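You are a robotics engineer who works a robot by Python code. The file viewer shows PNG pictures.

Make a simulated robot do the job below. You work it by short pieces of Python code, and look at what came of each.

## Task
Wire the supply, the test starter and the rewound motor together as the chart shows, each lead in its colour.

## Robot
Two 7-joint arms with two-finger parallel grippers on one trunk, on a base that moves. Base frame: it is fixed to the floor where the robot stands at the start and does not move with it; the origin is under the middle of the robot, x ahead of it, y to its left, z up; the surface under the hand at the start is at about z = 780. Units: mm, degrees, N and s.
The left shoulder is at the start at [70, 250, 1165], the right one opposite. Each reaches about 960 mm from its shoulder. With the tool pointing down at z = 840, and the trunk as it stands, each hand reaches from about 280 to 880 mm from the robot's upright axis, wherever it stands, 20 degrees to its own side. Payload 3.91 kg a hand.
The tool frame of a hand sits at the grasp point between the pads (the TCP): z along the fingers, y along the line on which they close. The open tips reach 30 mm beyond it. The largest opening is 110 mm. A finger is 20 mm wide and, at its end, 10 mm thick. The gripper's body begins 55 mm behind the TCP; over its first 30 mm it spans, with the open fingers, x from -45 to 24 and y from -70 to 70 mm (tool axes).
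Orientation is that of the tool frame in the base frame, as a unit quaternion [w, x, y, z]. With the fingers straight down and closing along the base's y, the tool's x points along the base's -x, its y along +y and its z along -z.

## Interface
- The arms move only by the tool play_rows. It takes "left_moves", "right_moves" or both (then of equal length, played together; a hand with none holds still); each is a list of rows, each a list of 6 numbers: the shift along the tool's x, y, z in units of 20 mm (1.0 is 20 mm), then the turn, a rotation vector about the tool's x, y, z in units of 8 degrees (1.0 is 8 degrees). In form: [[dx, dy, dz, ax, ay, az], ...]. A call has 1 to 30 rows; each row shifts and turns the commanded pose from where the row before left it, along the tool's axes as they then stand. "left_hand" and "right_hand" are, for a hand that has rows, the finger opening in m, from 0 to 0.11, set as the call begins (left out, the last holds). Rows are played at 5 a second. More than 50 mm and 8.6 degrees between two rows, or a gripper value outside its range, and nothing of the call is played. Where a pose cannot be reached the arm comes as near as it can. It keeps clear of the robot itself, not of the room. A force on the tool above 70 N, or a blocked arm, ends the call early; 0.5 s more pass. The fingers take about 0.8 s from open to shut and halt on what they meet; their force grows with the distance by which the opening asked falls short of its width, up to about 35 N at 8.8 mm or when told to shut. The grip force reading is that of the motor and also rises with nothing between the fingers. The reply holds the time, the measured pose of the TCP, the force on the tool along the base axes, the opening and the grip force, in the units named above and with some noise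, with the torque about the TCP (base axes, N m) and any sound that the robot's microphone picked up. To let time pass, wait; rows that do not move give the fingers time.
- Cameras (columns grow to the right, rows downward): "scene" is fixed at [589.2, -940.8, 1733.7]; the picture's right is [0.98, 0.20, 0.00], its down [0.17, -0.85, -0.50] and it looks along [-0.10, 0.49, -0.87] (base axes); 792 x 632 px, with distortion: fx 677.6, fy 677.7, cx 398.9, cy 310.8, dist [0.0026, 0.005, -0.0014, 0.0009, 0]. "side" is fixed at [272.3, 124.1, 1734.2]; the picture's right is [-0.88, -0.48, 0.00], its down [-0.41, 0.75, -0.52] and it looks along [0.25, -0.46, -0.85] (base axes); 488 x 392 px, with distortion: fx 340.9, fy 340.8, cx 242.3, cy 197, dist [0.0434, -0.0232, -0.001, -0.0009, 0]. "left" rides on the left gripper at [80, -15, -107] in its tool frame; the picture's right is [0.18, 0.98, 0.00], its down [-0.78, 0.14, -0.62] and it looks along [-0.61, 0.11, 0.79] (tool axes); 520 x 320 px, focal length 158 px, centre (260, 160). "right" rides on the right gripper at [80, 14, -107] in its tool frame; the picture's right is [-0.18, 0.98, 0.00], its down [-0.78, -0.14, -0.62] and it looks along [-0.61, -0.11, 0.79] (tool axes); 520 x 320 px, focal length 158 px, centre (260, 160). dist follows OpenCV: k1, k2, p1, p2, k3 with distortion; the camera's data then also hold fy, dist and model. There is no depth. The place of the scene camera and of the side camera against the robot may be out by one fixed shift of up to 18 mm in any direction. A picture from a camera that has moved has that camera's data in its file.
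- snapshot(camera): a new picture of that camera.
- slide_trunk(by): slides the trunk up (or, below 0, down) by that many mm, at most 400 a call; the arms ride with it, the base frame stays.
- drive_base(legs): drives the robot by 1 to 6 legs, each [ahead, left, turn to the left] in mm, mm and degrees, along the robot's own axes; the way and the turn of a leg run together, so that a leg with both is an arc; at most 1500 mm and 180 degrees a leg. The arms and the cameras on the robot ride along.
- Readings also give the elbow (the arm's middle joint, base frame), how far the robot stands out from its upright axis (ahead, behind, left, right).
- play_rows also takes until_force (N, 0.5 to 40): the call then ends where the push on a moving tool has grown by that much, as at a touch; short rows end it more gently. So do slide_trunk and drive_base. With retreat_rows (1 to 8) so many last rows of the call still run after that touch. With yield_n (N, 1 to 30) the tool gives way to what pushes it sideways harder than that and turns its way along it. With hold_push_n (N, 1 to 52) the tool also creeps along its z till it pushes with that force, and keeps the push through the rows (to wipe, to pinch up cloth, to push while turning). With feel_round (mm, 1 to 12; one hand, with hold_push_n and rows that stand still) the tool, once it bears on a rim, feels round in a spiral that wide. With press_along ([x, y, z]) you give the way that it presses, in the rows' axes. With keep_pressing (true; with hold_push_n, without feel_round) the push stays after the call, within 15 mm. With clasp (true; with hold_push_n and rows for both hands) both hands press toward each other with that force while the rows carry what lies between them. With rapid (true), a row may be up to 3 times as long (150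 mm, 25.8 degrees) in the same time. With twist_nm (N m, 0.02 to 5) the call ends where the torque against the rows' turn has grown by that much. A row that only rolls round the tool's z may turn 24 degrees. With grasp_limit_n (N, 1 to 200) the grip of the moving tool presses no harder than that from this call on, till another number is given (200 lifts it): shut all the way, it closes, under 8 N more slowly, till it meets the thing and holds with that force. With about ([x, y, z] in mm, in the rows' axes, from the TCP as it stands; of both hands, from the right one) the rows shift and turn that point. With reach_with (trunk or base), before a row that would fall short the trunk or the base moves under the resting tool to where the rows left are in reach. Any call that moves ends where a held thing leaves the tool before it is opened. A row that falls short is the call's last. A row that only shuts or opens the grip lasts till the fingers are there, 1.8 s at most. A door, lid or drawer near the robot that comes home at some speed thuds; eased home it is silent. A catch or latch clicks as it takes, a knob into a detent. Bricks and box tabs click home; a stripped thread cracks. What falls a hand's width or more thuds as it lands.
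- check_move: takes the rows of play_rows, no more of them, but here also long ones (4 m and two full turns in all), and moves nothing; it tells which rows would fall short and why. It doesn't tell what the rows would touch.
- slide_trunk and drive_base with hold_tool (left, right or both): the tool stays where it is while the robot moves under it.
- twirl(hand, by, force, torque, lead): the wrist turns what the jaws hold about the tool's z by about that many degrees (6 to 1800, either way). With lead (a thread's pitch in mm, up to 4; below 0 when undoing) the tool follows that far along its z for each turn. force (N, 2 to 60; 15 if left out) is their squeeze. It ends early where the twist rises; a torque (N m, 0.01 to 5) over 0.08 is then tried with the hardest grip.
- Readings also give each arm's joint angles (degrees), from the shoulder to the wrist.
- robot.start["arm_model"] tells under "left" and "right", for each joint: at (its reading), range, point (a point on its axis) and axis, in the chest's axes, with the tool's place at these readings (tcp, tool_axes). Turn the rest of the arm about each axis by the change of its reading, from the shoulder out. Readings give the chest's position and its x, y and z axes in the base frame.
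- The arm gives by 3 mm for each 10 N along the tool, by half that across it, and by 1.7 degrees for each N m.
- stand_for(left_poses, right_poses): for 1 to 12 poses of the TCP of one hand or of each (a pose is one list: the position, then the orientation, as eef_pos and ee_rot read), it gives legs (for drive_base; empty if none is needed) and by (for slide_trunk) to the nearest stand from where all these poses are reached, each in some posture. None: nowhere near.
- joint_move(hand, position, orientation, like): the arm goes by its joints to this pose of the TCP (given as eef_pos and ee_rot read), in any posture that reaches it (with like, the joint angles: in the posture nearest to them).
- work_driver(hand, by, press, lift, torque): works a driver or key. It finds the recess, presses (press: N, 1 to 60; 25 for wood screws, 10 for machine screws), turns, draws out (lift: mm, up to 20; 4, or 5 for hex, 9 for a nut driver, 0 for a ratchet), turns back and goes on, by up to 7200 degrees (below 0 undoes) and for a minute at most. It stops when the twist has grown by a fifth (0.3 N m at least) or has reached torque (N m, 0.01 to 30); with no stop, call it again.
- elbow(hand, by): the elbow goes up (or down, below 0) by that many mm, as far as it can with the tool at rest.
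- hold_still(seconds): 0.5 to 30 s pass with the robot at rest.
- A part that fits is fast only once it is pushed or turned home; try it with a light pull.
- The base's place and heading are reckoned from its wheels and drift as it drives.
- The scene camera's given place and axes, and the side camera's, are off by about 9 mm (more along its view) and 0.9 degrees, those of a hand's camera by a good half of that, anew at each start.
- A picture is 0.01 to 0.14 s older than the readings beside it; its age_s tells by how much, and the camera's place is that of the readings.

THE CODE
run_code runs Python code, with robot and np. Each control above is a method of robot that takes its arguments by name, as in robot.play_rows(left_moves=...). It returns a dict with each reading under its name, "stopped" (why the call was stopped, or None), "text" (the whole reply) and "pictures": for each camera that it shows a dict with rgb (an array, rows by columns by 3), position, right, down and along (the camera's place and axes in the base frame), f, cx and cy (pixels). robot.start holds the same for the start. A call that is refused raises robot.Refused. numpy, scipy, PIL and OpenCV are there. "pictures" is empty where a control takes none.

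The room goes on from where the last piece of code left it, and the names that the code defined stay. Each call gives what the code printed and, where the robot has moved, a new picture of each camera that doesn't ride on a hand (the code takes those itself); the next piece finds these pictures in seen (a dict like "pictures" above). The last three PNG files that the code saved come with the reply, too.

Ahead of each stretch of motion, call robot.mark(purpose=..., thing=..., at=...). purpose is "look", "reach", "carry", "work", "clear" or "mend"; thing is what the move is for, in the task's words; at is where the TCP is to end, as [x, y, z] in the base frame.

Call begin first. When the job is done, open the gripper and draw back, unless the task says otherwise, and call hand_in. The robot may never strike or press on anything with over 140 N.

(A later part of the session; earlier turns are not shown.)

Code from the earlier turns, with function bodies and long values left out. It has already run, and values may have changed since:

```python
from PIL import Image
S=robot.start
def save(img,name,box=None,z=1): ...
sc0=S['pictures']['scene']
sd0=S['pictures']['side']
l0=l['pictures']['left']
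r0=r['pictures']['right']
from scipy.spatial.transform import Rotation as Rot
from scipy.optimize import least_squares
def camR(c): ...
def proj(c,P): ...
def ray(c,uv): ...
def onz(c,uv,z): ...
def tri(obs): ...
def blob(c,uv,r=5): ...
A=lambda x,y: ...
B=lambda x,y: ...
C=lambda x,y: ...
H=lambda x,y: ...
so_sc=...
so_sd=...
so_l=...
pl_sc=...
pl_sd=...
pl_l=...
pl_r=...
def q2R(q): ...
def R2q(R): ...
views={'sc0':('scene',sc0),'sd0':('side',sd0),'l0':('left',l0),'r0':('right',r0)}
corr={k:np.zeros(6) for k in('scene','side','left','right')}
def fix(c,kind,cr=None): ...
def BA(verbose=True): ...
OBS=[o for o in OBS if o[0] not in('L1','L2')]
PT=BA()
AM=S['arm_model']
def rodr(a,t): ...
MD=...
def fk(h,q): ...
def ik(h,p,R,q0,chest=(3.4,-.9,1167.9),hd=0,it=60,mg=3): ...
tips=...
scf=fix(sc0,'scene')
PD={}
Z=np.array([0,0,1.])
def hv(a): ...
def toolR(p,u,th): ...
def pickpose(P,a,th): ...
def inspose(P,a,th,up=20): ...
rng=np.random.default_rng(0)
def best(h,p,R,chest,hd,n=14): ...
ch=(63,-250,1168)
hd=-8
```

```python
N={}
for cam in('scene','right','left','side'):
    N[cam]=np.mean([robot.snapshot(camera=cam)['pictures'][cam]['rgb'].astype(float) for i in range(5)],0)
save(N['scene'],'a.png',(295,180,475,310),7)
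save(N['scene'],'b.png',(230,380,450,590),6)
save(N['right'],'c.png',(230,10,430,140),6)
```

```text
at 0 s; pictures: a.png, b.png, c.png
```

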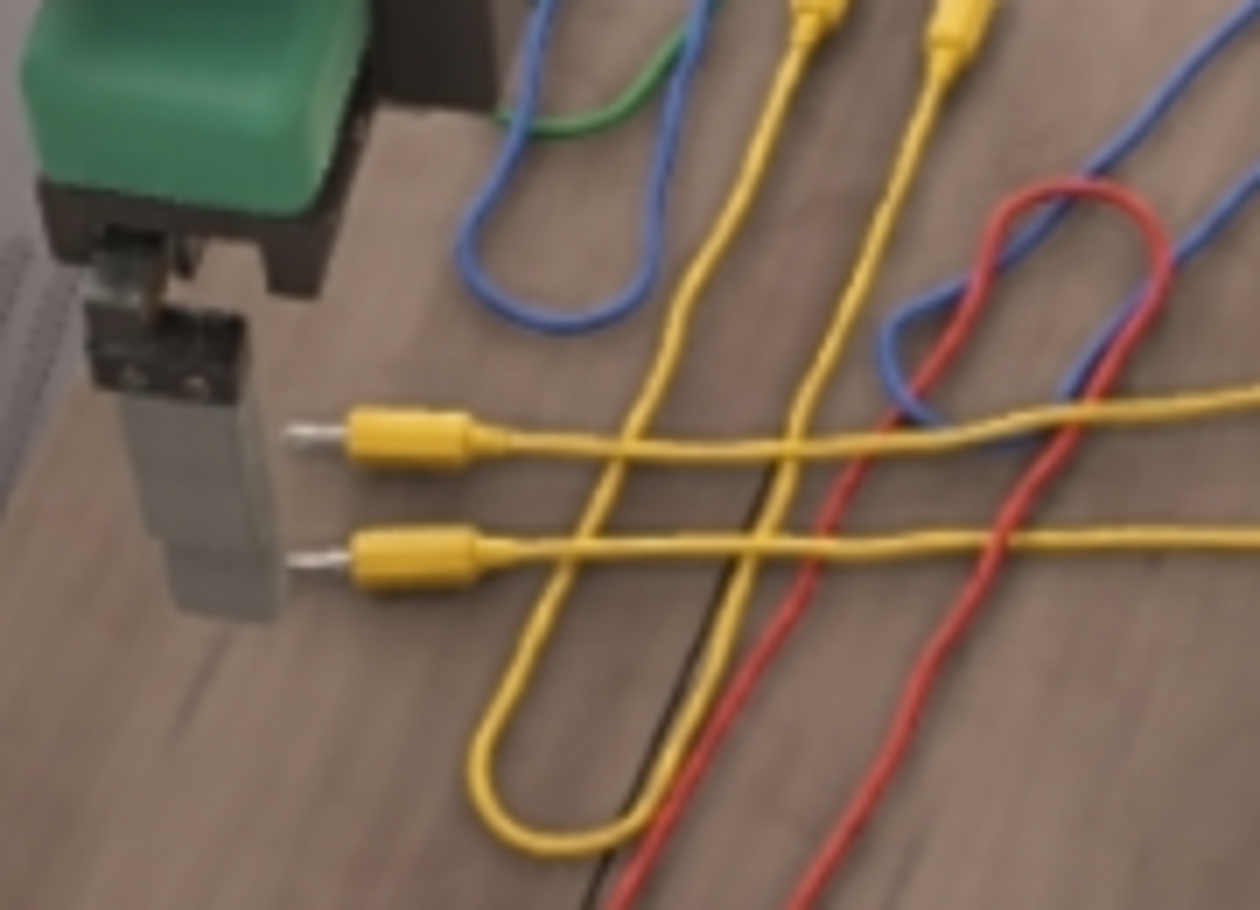

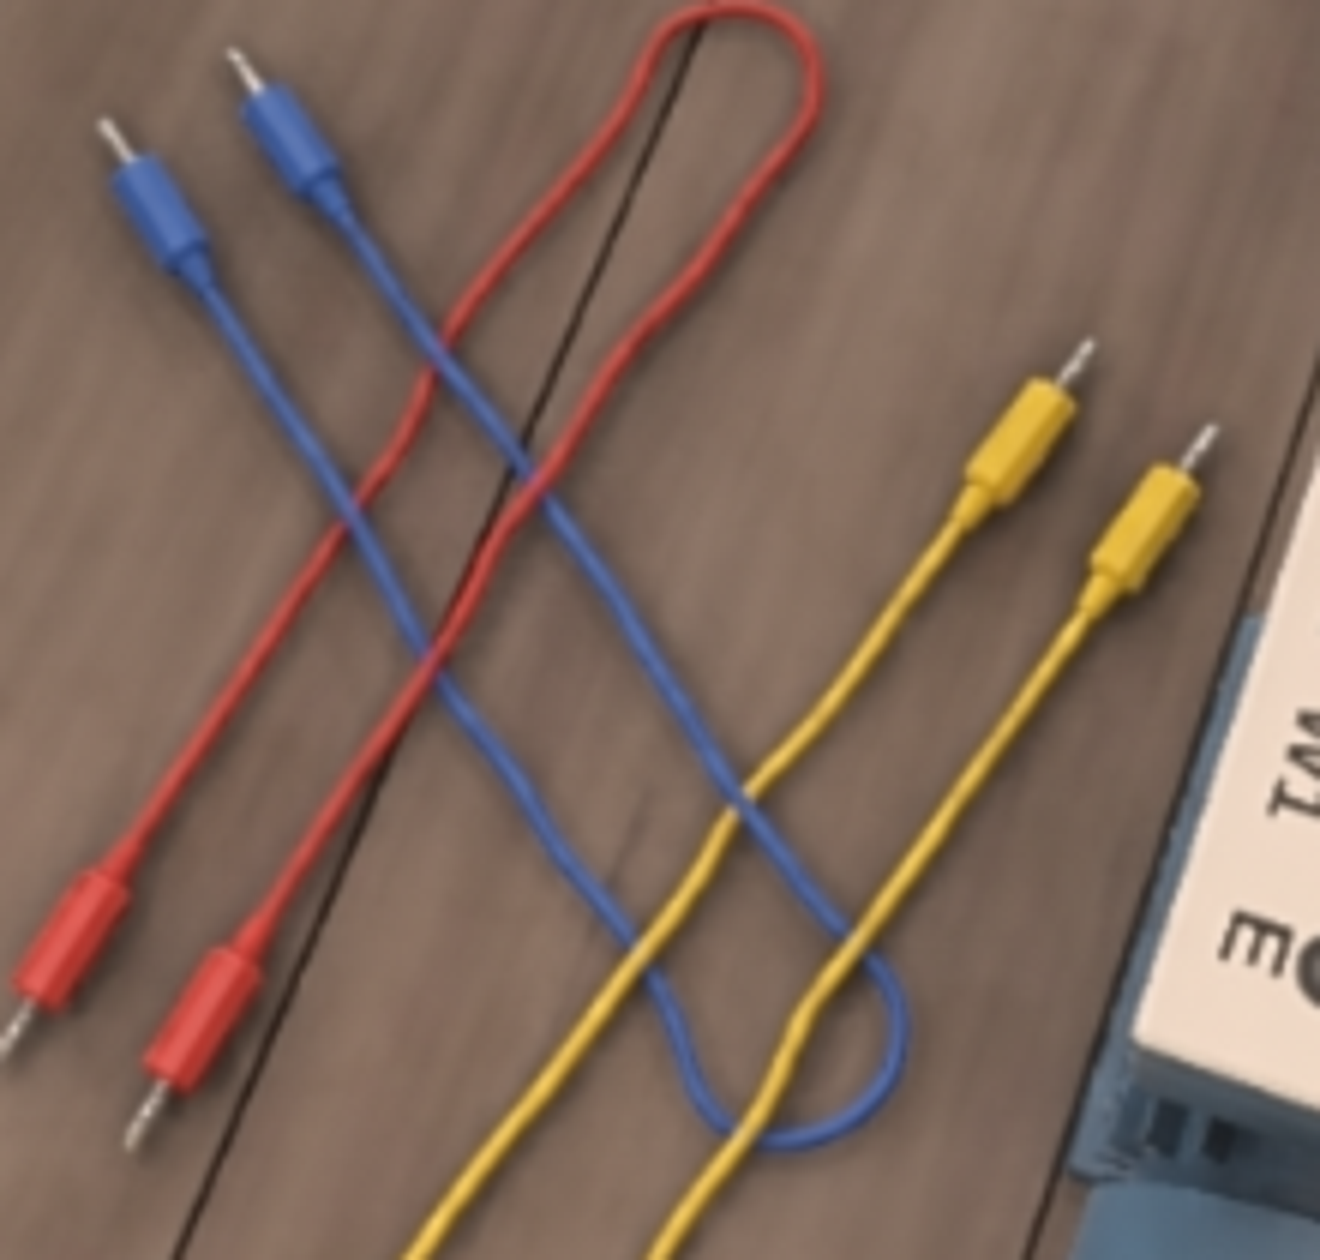

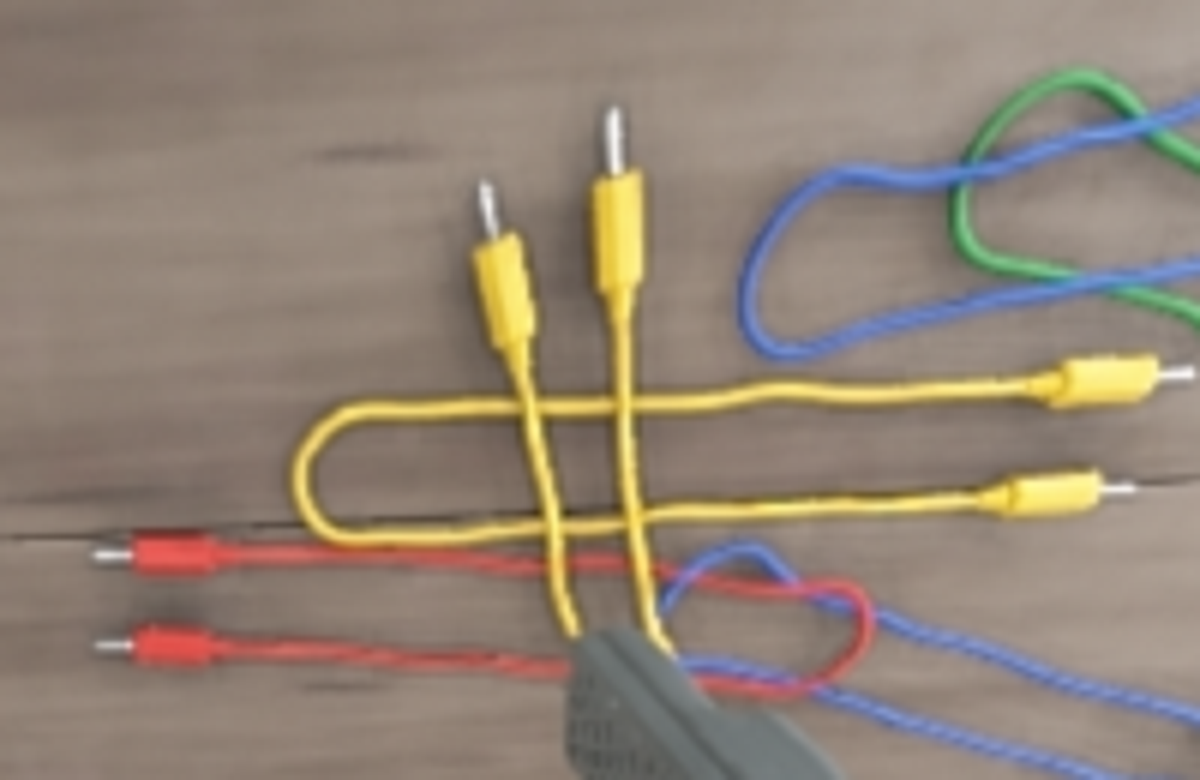

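```python
from PIL import ImageDraw
def overlay(c,name,box,z,pts=[],lines=[],img=None):
    im=Image.fromarray(np.asarray(c['rgb'] if img is None else img).astype(np.uint8)).crop(box);im=im.resize((int(im.width*z),int(im.height*z)),Image.BICUBIC);d=ImageDraw.Draw(im)
    T=lambda P:(proj(c,P)-box[:2]+.5)*z
    for L in lines:
        col=(255,0,255)
        if isinstance(L,tuple): L,col=L
        d.line([tuple(u) for u in T(np.array(L))],fill=col,width=1)
    for P in pts:
        lab=None
        if isinstance(P,tuple): P,lab=P
        u=T(P)[0];d.line([u[0]-5,u[1],u[0]+5,u[1]],fill=(0,255,255));d.line([u[0],u[1]-5,u[0],u[1]+5],fill=(0,255,255))
        if lab:d.text((u[0]+6,u[1]-12),lab,fill=(255,0,255))
    if name: im.save(name)
    return im
p=np.array(S['right_eef_pos']);R=q2R(S['right_ee_rot']);W=lambda *a:p+R@np.array(a,float)
ls=[[W(x,0,30),W(x,0,-230)] for x in(-75,-50,-25,0,25,50,75,100,125)]+[[W(-75,0,z),W(125,0,z)] for z in(30,-55,-85,-110,-135,-160,-190,-230)]
overlay(fix(sc0,'scene'),'a.png',(230,30,410,290),4.5,pts=[W(80,14,-107),W(10,-55,30),W(-10,-55,30),W(10,55,30),W(-10,55,30)],lines=ls,img=N['scene'])
overlay(fix(sd0,'side'),'b.png',(270,60,380,200),8,pts=[W(80,14,-107),W(10,55,30),W(-10,55,30)],lines=ls,img=N['side'])
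mc=(PT['U1']+PT['mE'])/2
e1=hv(-8.05);e2=hv(81.95)
def UV(u,v,z): return e1*u+e2*v+Z*z
def uv(P): return np.array([np.dot(P,e1),np.dot(P,e2),P[2]])
for k in PT: print(k,uv(PT[k]),end='; ')
ls=[[UV(730+68*np.cos(t),v,865+68*np.sin(t)) for t in np.linspace(0,6.3,30)] for v in(-546,)]+[[UV(666,-556,z),UV(794,-556,z),UV(794,-704,z),UV(666,-704,z),UV(666,-556,z)] for z in(960,925,788)]+[[UV(730,-546,865),UV(730,-500,865)]]
overlay(fix(sd0,'side'),'c.png',(190,50,310,150),8,lines=ls,img=N['side'])
```

```text
A1 [ 695.2 -301.3  856.5]; A2 [ 752.2 -301.2  856.4]; B1 [ 695.3 -335.2  856.4]; B2 [ 752.2 -335.4  856.6]; C1 [ 695.4 -369.   856.4]; C2 [ 752.  -369.1  856.4]; E [ 695.3 -412.9  856.3]; L3 [ 695.4 -237.3  856.5]; U1 [ 697.3 -579.7  960.4]; U2 [ 750.1 -613.6  960.4]; V1 [ 697.3 -613.7  960.4]; V2 [ 750.1 -647.5  960.4]; W1 [ 697.3 -647.6  960.4]; W2 [ 750.1 -579.7  960.4]; b1a [344.   84.  794.9]; b1b [381.   88.1 794.9]; b2a [578.4  81.9 794.9]; b2b [611.3  67.5 794.8]; b3a [ 371.4 -567.6  794.8]; b3b [ 393.7 -539.5  794.7]; ga [440.9 140.6 794.8]; gb [475.9 133.4 794.7]; mE [ 697.3 -681.4  960.3]; r1a [ 482.9 -371.1  794.9]; r1b [ 517.8 -374.   795. ]; r2a [ 426.9 -732.3  794.9]; r2b [ 462.2 -737.5  794.9]; r3a [ 850.  -475.3  794.9]; r3b [ 884.9 -479.7  794.8]; sL1 [720.   54.  845.3]; sL2 [720.1  19.9 845.4]; sL3 [720.2 -14.1 845.3]; y1a [440.3 -56.2 794.8]; y1b [476.3 -55.7 794.9]; y2a [ 390.9 -229.3  794.8]; y2b [ 404.6 -261.8  794.8]; y3a [ 589.2 -553.2  794.8]; y3b [ 623.8 -563.2  794.8]; L1 [ 695.2 -169.2  856.4]; L2 [ 695.3 -203.1  856.4];
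at 0 s; pictures: a.png, b.png, c.png
```

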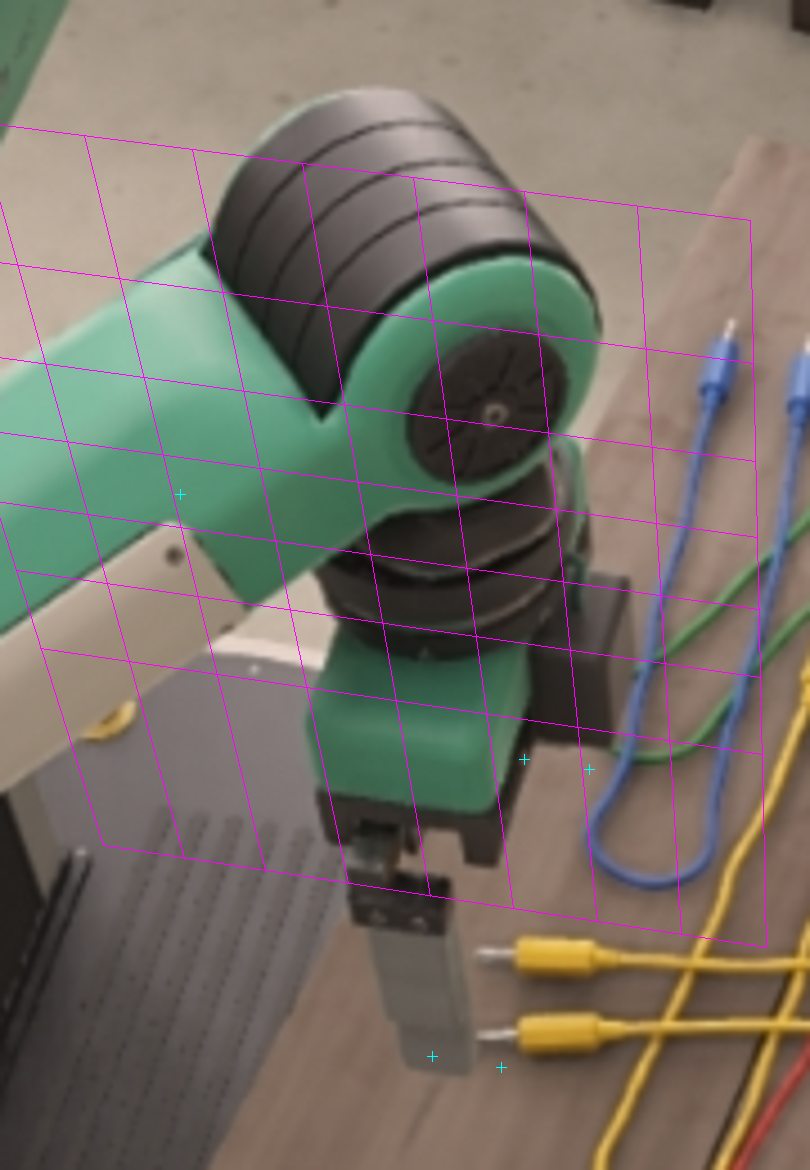

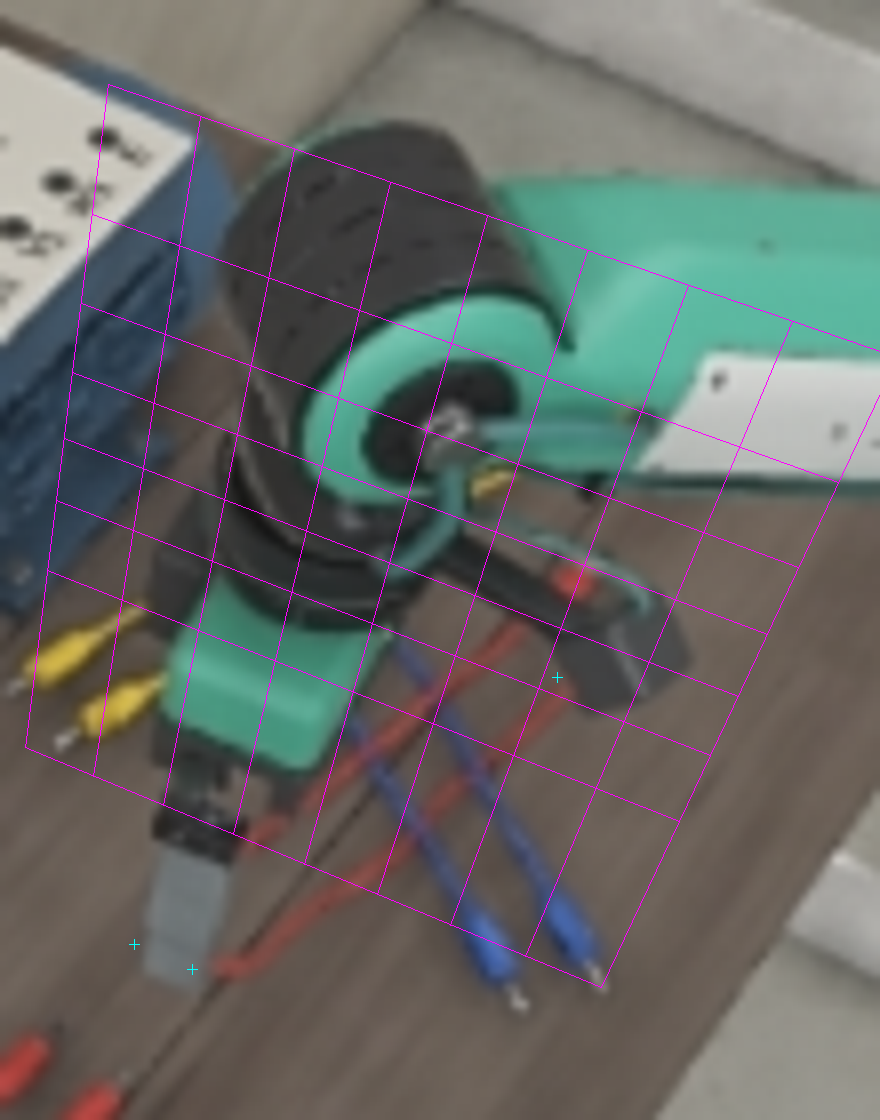

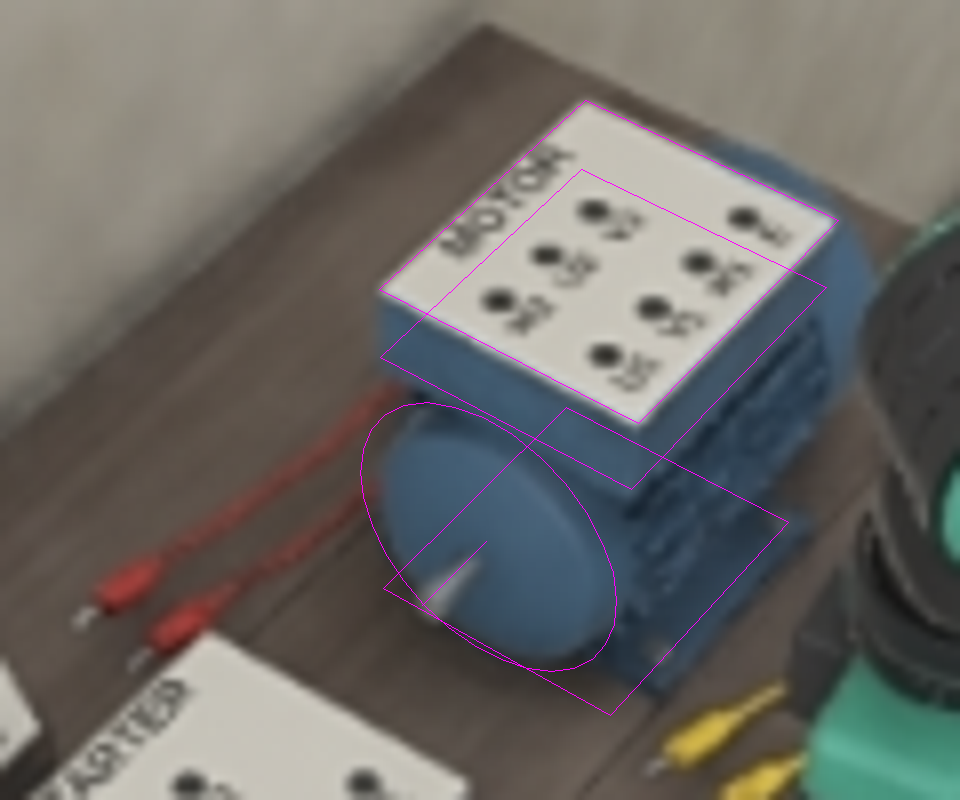

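```python
from scipy.interpolate import PchipInterpolator, CubicSpline
ST=dict(S)
def upd(r,show=True,h=None):
    global ST
    ST.update({k:v for k,v in r.items() if k!='pictures'})
    if show:
        for a in([h] if h else('left','right')):
            print(a,'t',r.get('time_s'),'p',r.get(a+'_eef_pos'),'F',r.get(a+'_ft_force'),'open',r.get(a+'_opening'),'grip',r.get(a+'_grasp_force'),'q',np.round(r.get(a+'_joint angles',[])).astype(int).tolist())
        if r['stopped']: print('STOPPED:',r['stopped'])
        ex={k:v for k,v in r.items() if k not in S and k!='taken'}
        if ex: print(ex)
    return r
def pose(h): return np.array(ST[h+'_eef_pos'],float),q2R(ST[h+'_ee_rot'])
GP=np.array([-3,0,23.])
def rows_of(P):
    return [np.r_[R0.T@(p1-p0)/20,np.degrees(Rot.from_matrix(R0.T@R1).as_rotvec())/8].round(4).tolist() for (p0,R0),(p1,R1) in zip(P[:-1],P[1:])]
def path(way,step=42,ang=8.0,n=None):
    """way: poses (p,R); a smooth path of the grasp point through them, eased at both ends"""
    G=np.array([p+R@GP for p,R in way]);Rs=[R for p,R in way]
    d=[max(np.linalg.norm(G[i+1]-G[i])/step,np.degrees(Rot.from_matrix(Rs[i].T@Rs[i+1]).magnitude())/ang,.05) for i in range(len(G)-1)]
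    t=np.r_[0,np.cumsum(d)];fp=PchipInterpolator(t,G)
    Q=[Rot.from_matrix(R).as_quat() for R in Rs]
    for i in range(1,len(Q)):
        if Q[i]@Q[i-1]<0:Q[i]=-Q[i]
    fq=PchipInterpolator(t,np.array(Q))
    tt=np.linspace(0,t[-1],400);RR=Rot.from_quat(fq(tt));PP=fp(tt)-RR.apply(GP)
    ds=np.maximum(np.linalg.norm(np.diff(PP,axis=0),axis=1)/step,np.degrees((RR[:-1].inv()*RR[1:]).magnitude())/ang)+1e-9
    s=np.r_[0,np.cumsum(ds)];n=n or int(np.ceil(s[-1]+1.6))
    w=np.minimum(1,np.minimum(np.arange(n)+1,n-np.arange(n))*.42) 
    while s[-1]/w.sum()*w.max()>1.03: n+=1;w=np.minimum(1,np.minimum(np.arange(n)+1,n-np.arange(n))*.42)
    ti=np.interp(np.r_[0,np.cumsum(w)]/w.sum()*s[-1],s,tt)
    out=[]
    for x in ti:
        R=Rot.from_quat(fq(x)).as_matrix();out.append((fp(x)-R@GP,R))
    return out
def up(ps,dz): return ps[0]+Z*dz,ps[1]
def chk(h,P):
    r=robot.check_move(**{h+'_moves':rows_of(P)});print(len(P)-1,'rows:',r['text'][:700]);return r
def simq(h,P,q=None):
    q=np.array(ST[h+'_joint angles']) if q is None else q;out=[]
    for p,R in P:
        q,e,pts=ik(h,p,R,q,np.array(ST['chest position']),ST['robot x, y, heading'][2]);out.append((q,e,pts))
    return out
TH=48
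hov=up(pickpose([355,-281.7,790],-167,TH),65)
PL=path([pose('left'),hov]);chk('left',PL)
pr=(np.array([300,-640,1060.]),rodr(Z,np.radians(-15))@pose('right')[1])
PR=path([pose('right'),pr],n=len(PL)-1);chk('right',PR)
full=PL+path([hov,up(hov,-65)])[1:]+path([up(hov,-65),up(hov,20),up(inspose(PT['sL2'],160,TH),50),inspose(PT['sL2'],160,TH)])[1:]
for q,e,pts in simq('left',full)[::3]: print(q,'%.3f'%e,pts[3])
print(len(full))
chk('left',full[::2])
```

```text
10 rows: every row is in reach
10 rows: every row is in reach
[ 94.7   5.9 -75.9  93.4 -84.  104.3 -90.9] 0.000 [ 469.   270.9 1204. ]
[ 87.4  -0.3 -77.5  88.1 -79.9 100.8 -86.1] 0.000 [ 470.6  228.  1152.2]
[ 76.3  -8.1 -79.9  78.1 -75.7  95.4 -84.4] 0.000 [ 453.8  173.4 1076.6]
[ 65.1 -16.1 -81.9  64.2 -72.2  91.2 -87.9] 0.000 [ 415.7  119.3 1009.2]
[ 61.3 -17.9 -83.8  58.8 -73.   89.8 -92. ] 0.000 [400.4 107.6 987.9]
[ 60.2 -18.1 -84.6  57.3 -73.6  89.3 -93.5] 0.000 [396.4 105.7 982.2]
[ 69.5 -14.9 -81.   65.6 -73.9  92.5 -89.5] 0.000 [ 429.1  127.1 1035.4]
[ 77.7  -8.3 -83.8  72.2 -85.5  90.4 -98.3] 0.000 [ 455.3  172.  1084.8]
[  82.8   -0.8  -88.2   79.9 -100.1   83.  -105.5] 0.000 [ 467.6  223.6 1116.9]
[  85.1    7.2  -93.6   85.8 -118.4   71.3 -110.2] 0.000 [ 468.9  279.4 1131. ]
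[  82.2   12.   -98.6   84.9 -136.2   58.6 -110.7] 0.000 [ 462.7  312.7 1109.4]
32
15 rows: every row is in reach
at 0 s; pictures: scene, side
```

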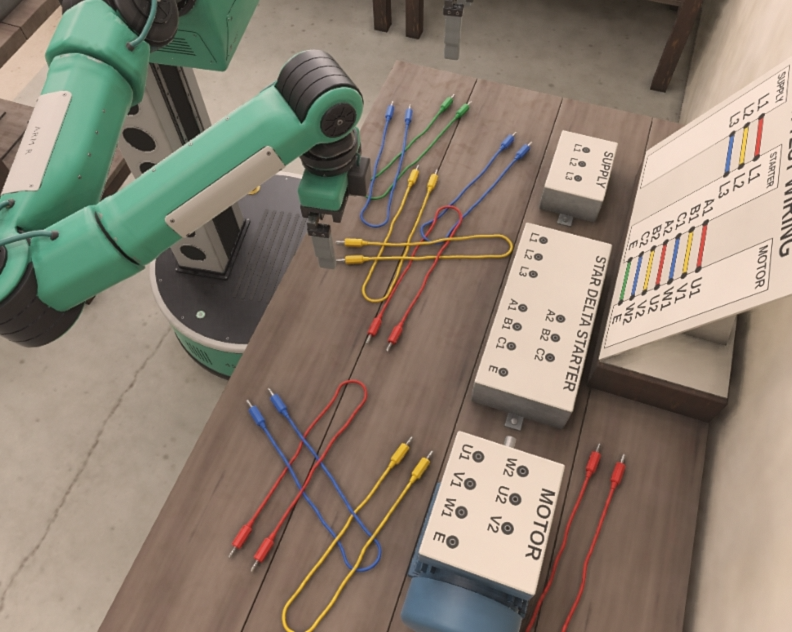

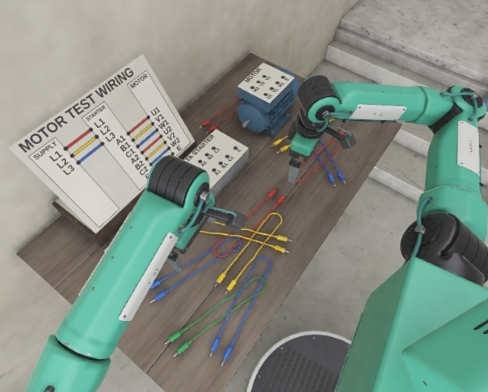

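```python
def snap(cam,n=4):
    ps=[robot.snapshot(camera=cam)['pictures'][cam] for i in range(n)]
    c=dict(ps[-1]);c['rgb']=np.mean([p['rgb'].astype(float) for p in ps],0)
    for k in('position','right','down','along'): c[k]=np.mean([p[k] for p in ps],0)
    return c
def mark(purpose,thing,at): robot.mark(purpose=purpose,thing=thing,at=[float(round(x,1)) for x in at])
mark('reach','first plug of the yellow lead for L2',hov[0])
r=upd(robot.play_rows(left_moves=rows_of(PL),right_moves=rows_of(PR),left_hand=0.028))
print(r['text']);print('aim',hov[0],'rot err',np.degrees(Rot.from_matrix(hov[1].T@pose('left')[1]).as_rotvec()))
l1=snap('left');r1=snap('right');sc1=snap('scene');sd1=snap('side')
overlay(fix(l1,'left'),'a.png',(0,0,520,320),2.6,pts=[(PT[k],k) for k in('y2a','y2b','r1a','r1b','y1a','y1b','b1a','b1b','b3a','b3b','r2a','r2b','y3a','y3b')])
overlay(fix(r1,'right'),'b.png',(0,0,520,320),2.6,pts=[(PT[k],k) for k in pl_sc])
```

```text
left t 3.2 p [368.2, -277.9, 871.9] F [0.6, 0.5, 0.2] open 28.4 grip 0.1 q [65, -17, -85, 63, -69, 88, -89]
right t 3.2 p [301.1, -640.9, 1057.5] F [0.1, 0.1, 0.0] open 109.9 grip 0.1 q [42, 124, -52, 113, -69, 76, -169]
{"left joints allow a turn about the tool's z of": [80.0, -280.0], "right joints allow a turn about the tool's z of": [360.0, 0.0]}
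time_s: 3.2
left_eef_pos: [368.2, -277.9, 871.9]
left_ee_rot: [-0.403, -0.102, 0.908, -0.045]
left_ft_force: [0.6, 0.5, 0.2]
left_ft_torque: [-0.02, 0.0, -0.01]
left_opening: 28.4
left_grasp_force: 0.1
left_joint angles: [65.2, -16.7, -84.9, 63.2, -68.9, 88.5, -88.9]
left_elbow: [412.1, 115.5, 1008.7]
right_eef_pos: [301.1, -640.9, 1057.5]
right_ee_rot: [-0.002, 0.129, 0.992, 0.0]
right_ft_force: [0.1, 0.1, 0.0]
right_ft_torque: [0.02, -0.01, 0.02]
right_opening: 109.9
right_grasp_force: 0.1
right_joint angles: [41.5, 123.9, -51.9, 113.4, -69.0, 76.2, -169.4]
right_elbow: [-57.9, -592.7, 1330.2]
left joints allow a turn about the tool's z of: [80.0, -280.0]
right joints allow a turn about the tool's z of: [360.0, 0.0]
trunk travel left (down, up): [-600.0, 340.0]
robot x, y, heading: [0.1, -0.3, -0.2]
stands out: [566.0, 290.0, 321.0, 710.0]
chest position: [1.8, -2.8, 1167.4]
chest axes: [[1.0, 0.0, -0.0021], [0.0, 1.0, 0.0025], [0.0021, -0.0025, 1.0]]
aim [ 369.7 -278.3  872.6] rot err [-0.2 -0.1  0.1]
at 3 s; pictures: scene, side, a.png, b.png
```

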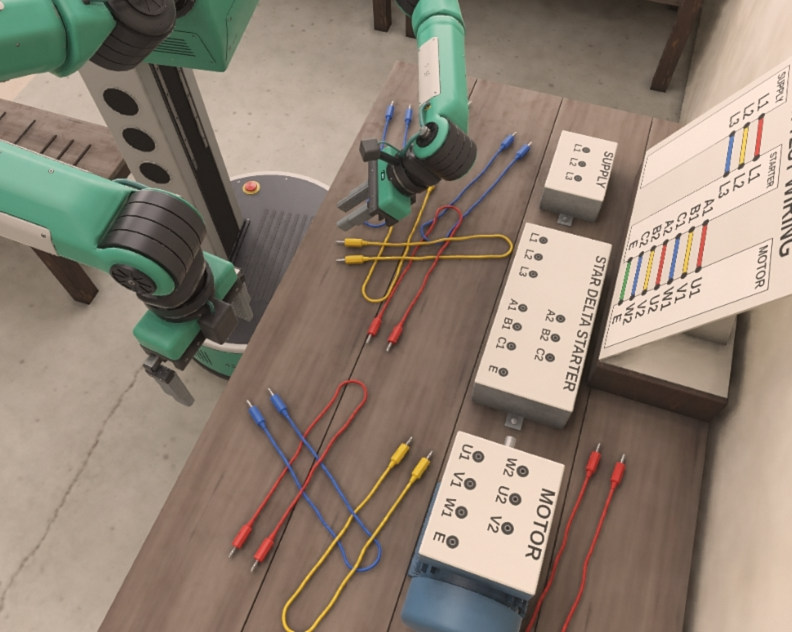

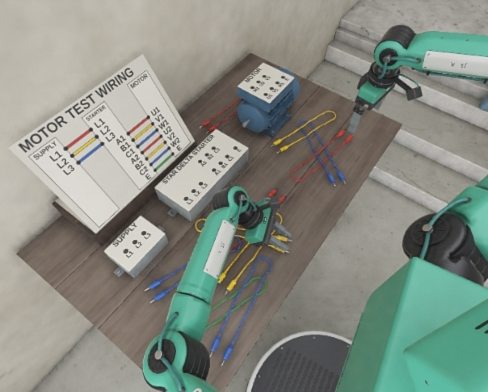

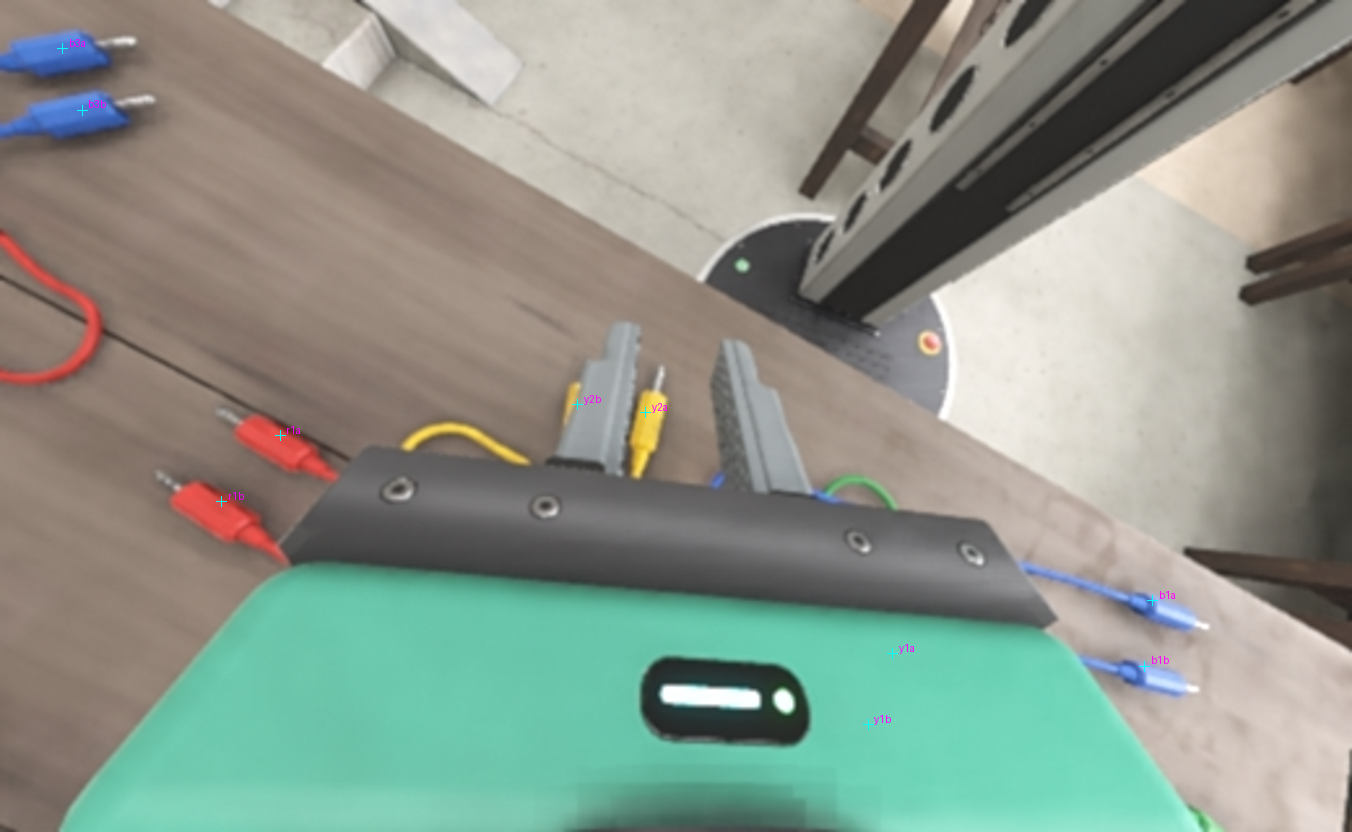

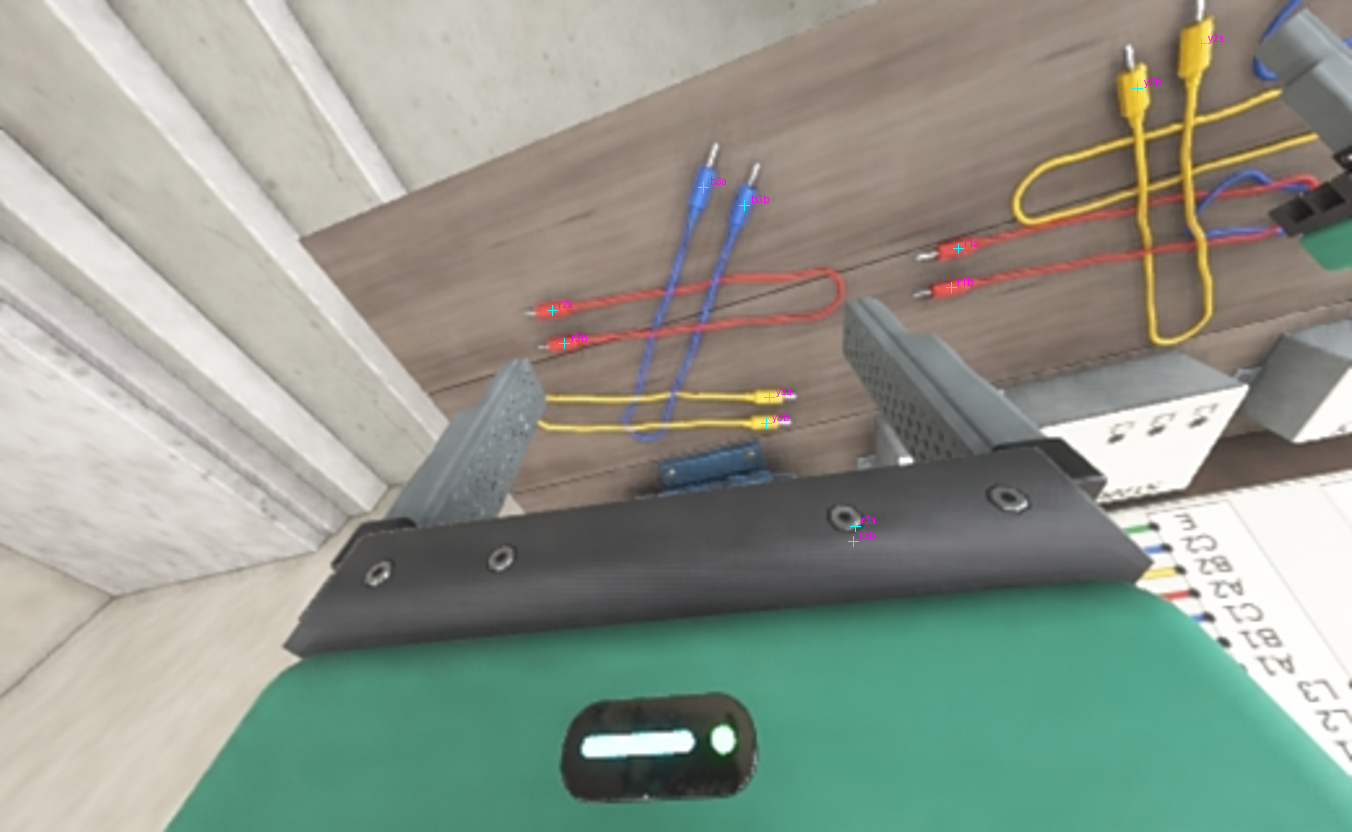

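```python
def tiles(items,name,w=40,z=8,cols=4):
    # items: (picture,(u,v),label); ticks carry pixel coordinates
    n=len(items);Wd=w*z;im=Image.new('RGB',(Wd*cols,Wd*((n+cols-1)//cols)))
    for i,(c,u,lab) in enumerate(items):
        x0,y0=int(round(u[0]))-w//2,int(round(u[1]))-w//2
        t=Image.fromarray(np.asarray(c['rgb']).astype(np.uint8)).crop((x0,y0,x0+w,y0+w)).resize((Wd,Wd),Image.BICUBIC);d=ImageDraw.Draw(t)
        d.text((2,2),f'{lab} {x0},{y0}',fill=(255,0,255));d.rectangle([0,0,Wd-1,Wd-1],outline=(0,0,0))
        im.paste(t,(Wd*(i%cols),Wd*(i//cols)))
    im.save(name)
p,R=pose('left');W=lambda *a:p+R@np.array(a,float)
ls=[[W(10,s*14.2,-20),W(10,s*14.2,30),W(10,s*24.2,30),W(10,s*24.2,-20)] for s in(1,-1)]+[[W(10,s*14.2,30),W(-10,s*14.2,30),W(-10,s*14.2,-20)] for s in(1,-1)]
overlay(l1,'a.png',(200,110,330,200),10,lines=ls)
save(l1,'b.png',(0,0,160,230),6)
save(l1,'c.png',(410,210,480,280),10)
```

```text
at 3 s; pictures: a.png, b.png, c.png
```

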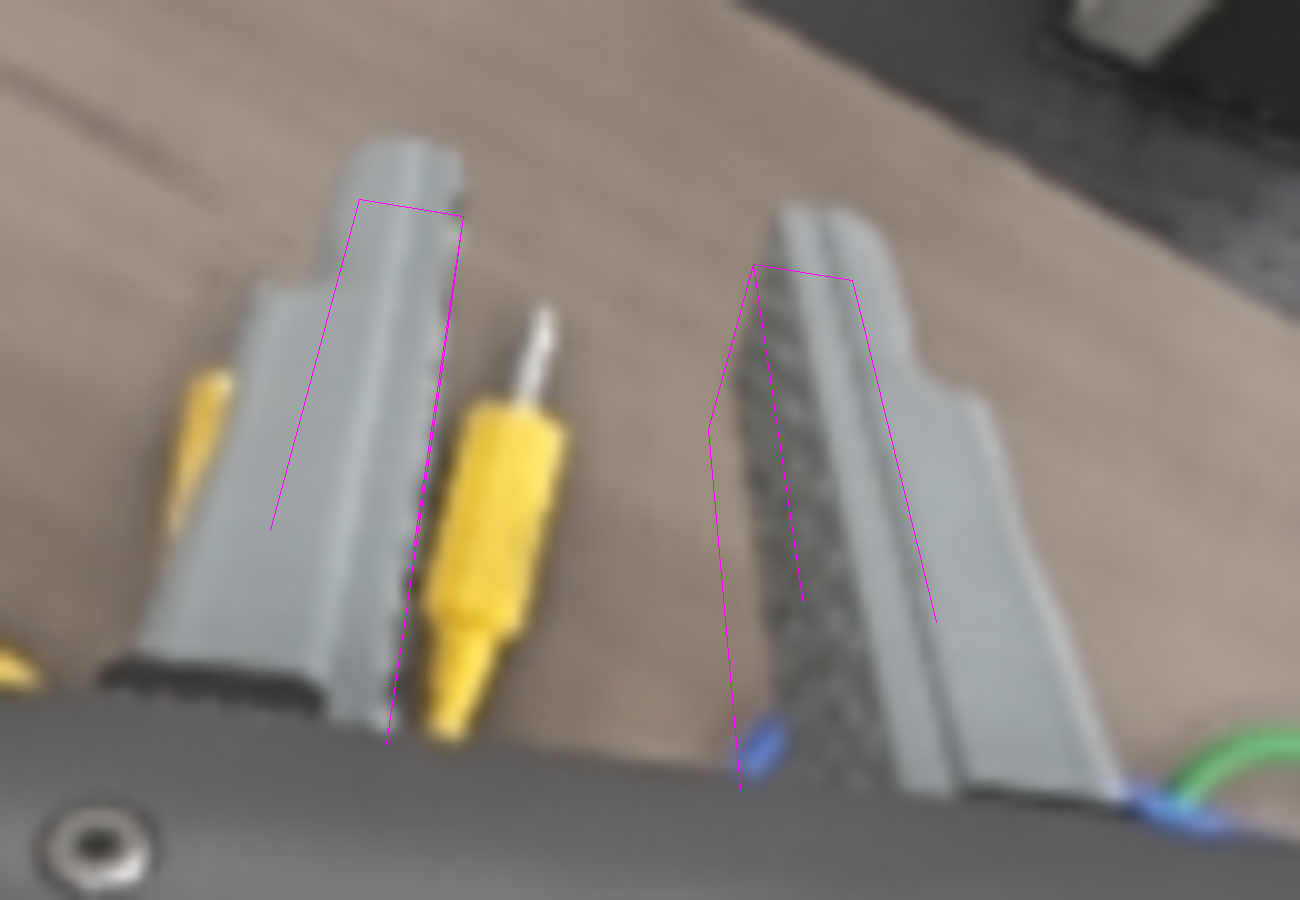

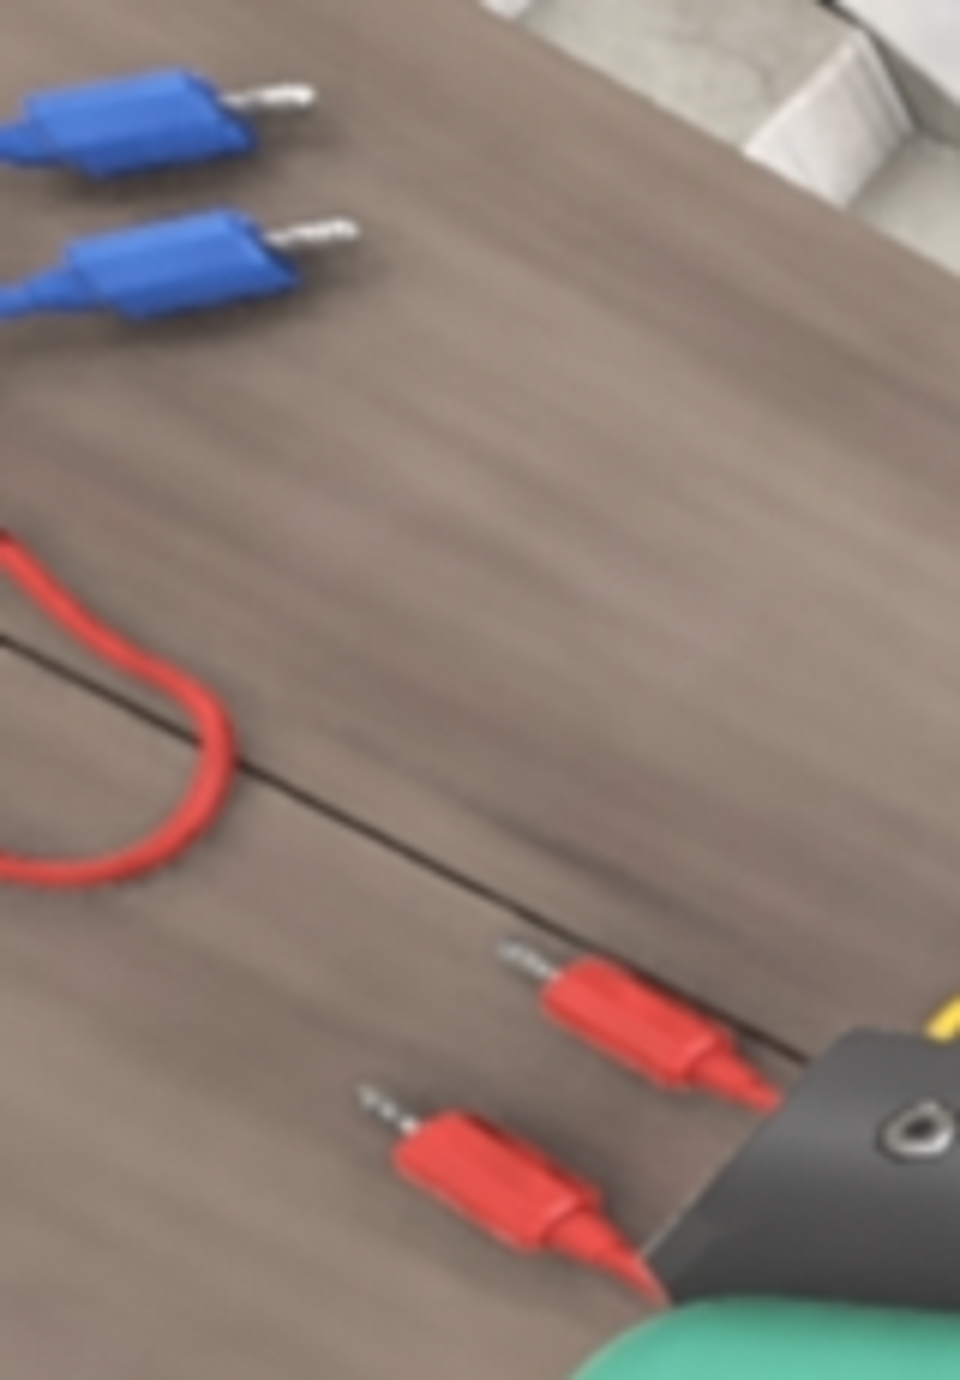

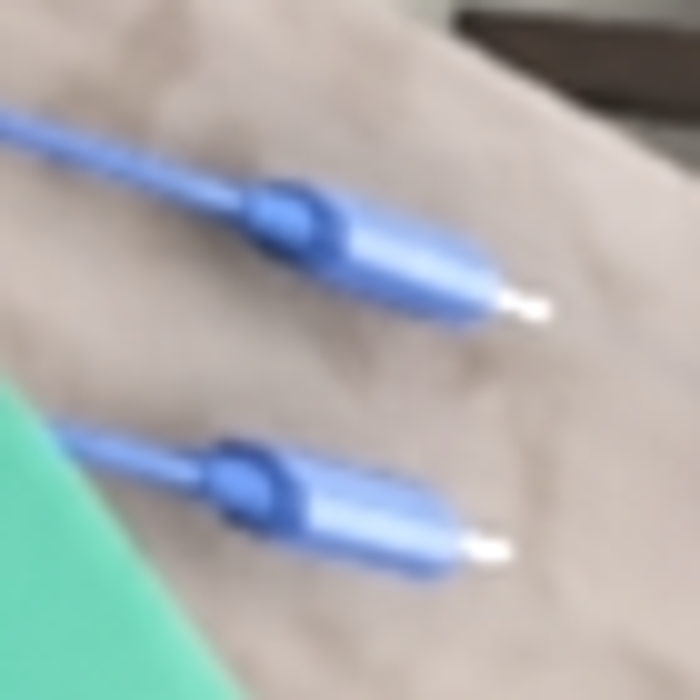

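```python
def Zm(x0,y0,z): return lambda x,y:np.array([x0+x/z-.5,y0+y/z-.5])
a=Zm(200,110,10);b=Zm(0,0,6);c=Zm(410,210,10);h26=Zm(0,0,2.6)
views['l1']=('left',l1);views['r1']=('right',r1);views['sd1']=('side',sd1)
for k,u in {'y2a':a(496,520),'b3a':b(139,123),'b3b':b(180,264),'r1a':b(637,1023),'r1b':b(497,1180),'b1a':c(383,256),'b1b':c(352,510)}.items(): OBS.append((k,'l1',u,.4))
for k,u in {'y2a':a(546,308),'b3a':b(314,94),'b3b':b(358,230),'r1a':b(499,945),'r1b':b(360,1091),'b1a':c(548,311),'b1b':c(510,551)}.items():
    OBS.append((k+'T','l1',u,.6));OBS.append((k+'T','sc0',np.array(tips[k]),.7))
for k,u in {'b3a':h26(703,187),'b3b':h26(744,205),'r2a':h26(551,311),'r2b':h26(564,345),'y3a':h26(769,398),'y3b':h26(765,423),'r1a':h26(956,250),'r1b':h26(950,290),'y2b':h26(1133,92),'y2a':h26(1196,48)}.items(): OBS.append((k,'r1',u,.7))
sdf=fix(sd1,'side')
for k in('sL1','sL2','sL3','L1','L2','L3','A1','B1','C1','E','A2','B2','C2'):
    u=blob(sd1,proj(sdf,PT[k])[0],2.8);OBS.append((k,'sd1',u,.35))
for k in('L1','L2'):OBS.append((k,'sc0',so_sc[k],.3))
PT=BA()
for k in('y2a','y2aT','y2b','r1a','r1aT','b1a','b1aT','b3a','b3aT','sL2','L2','A1','U1'):print(k,PT[k])
lf=fix(l1,'left')
overlay(lf,'a.png',(200,110,330,200),10,lines=ls,pts=[PT['y2a'],PT['y2aT']])
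overlay(fix(sc1,'scene'),'b.png',(325,165,405,275),10,lines=ls)
overlay(fix(sd1,'side'),'c.png',(255,215,305,265),16,lines=ls)
```

```text
scene [-6.28, 6.82, 13.5, -0.68, 0.82, -0.6]
side [2.62, 5.44, 14.72, -0.01, -0.4, 0.1]
left [1.02, -0.43, 4.02, 0.01, -0.43, -0.08]
right [-2.95, 2.09, 8.05, -0.56, 0.45, -0.47]
sc0 47 rms 0.27 max 1.07
sd0 31 rms 0.21 max 0.76
l0 20 rms 0.49 max 1.78
r0 13 rms 0.52 max 1.10
l1 14 rms 0.13 max 0.37
r1 10 rms 0.46 max 1.29
sd1 13 rms 0.07 max 0.13
y2a [ 356.3 -282.7  790.5]
y2aT [ 325.  -286.   786.4]
y2b [ 364.9 -317.9  790.8]
r1a [ 426.4 -436.9  790.9]
r1aT [ 421.1 -467.   790.4]
b1a [354.8  33.2 791.2]
b1aT [353.9  60.1 792.9]
b3a [ 288.1 -615.2  790.8]
b3aT [ 265.5 -594.5  789. ]
sL2 [716.1 -86.  842.1]
L2 [ 660.3 -301.1  851.2]
A1 [ 646.3 -397.8  851.1]
U1 [ 609.1 -673.6  955.4]
at 3 s; pictures: a.png, b.png, c.png
```

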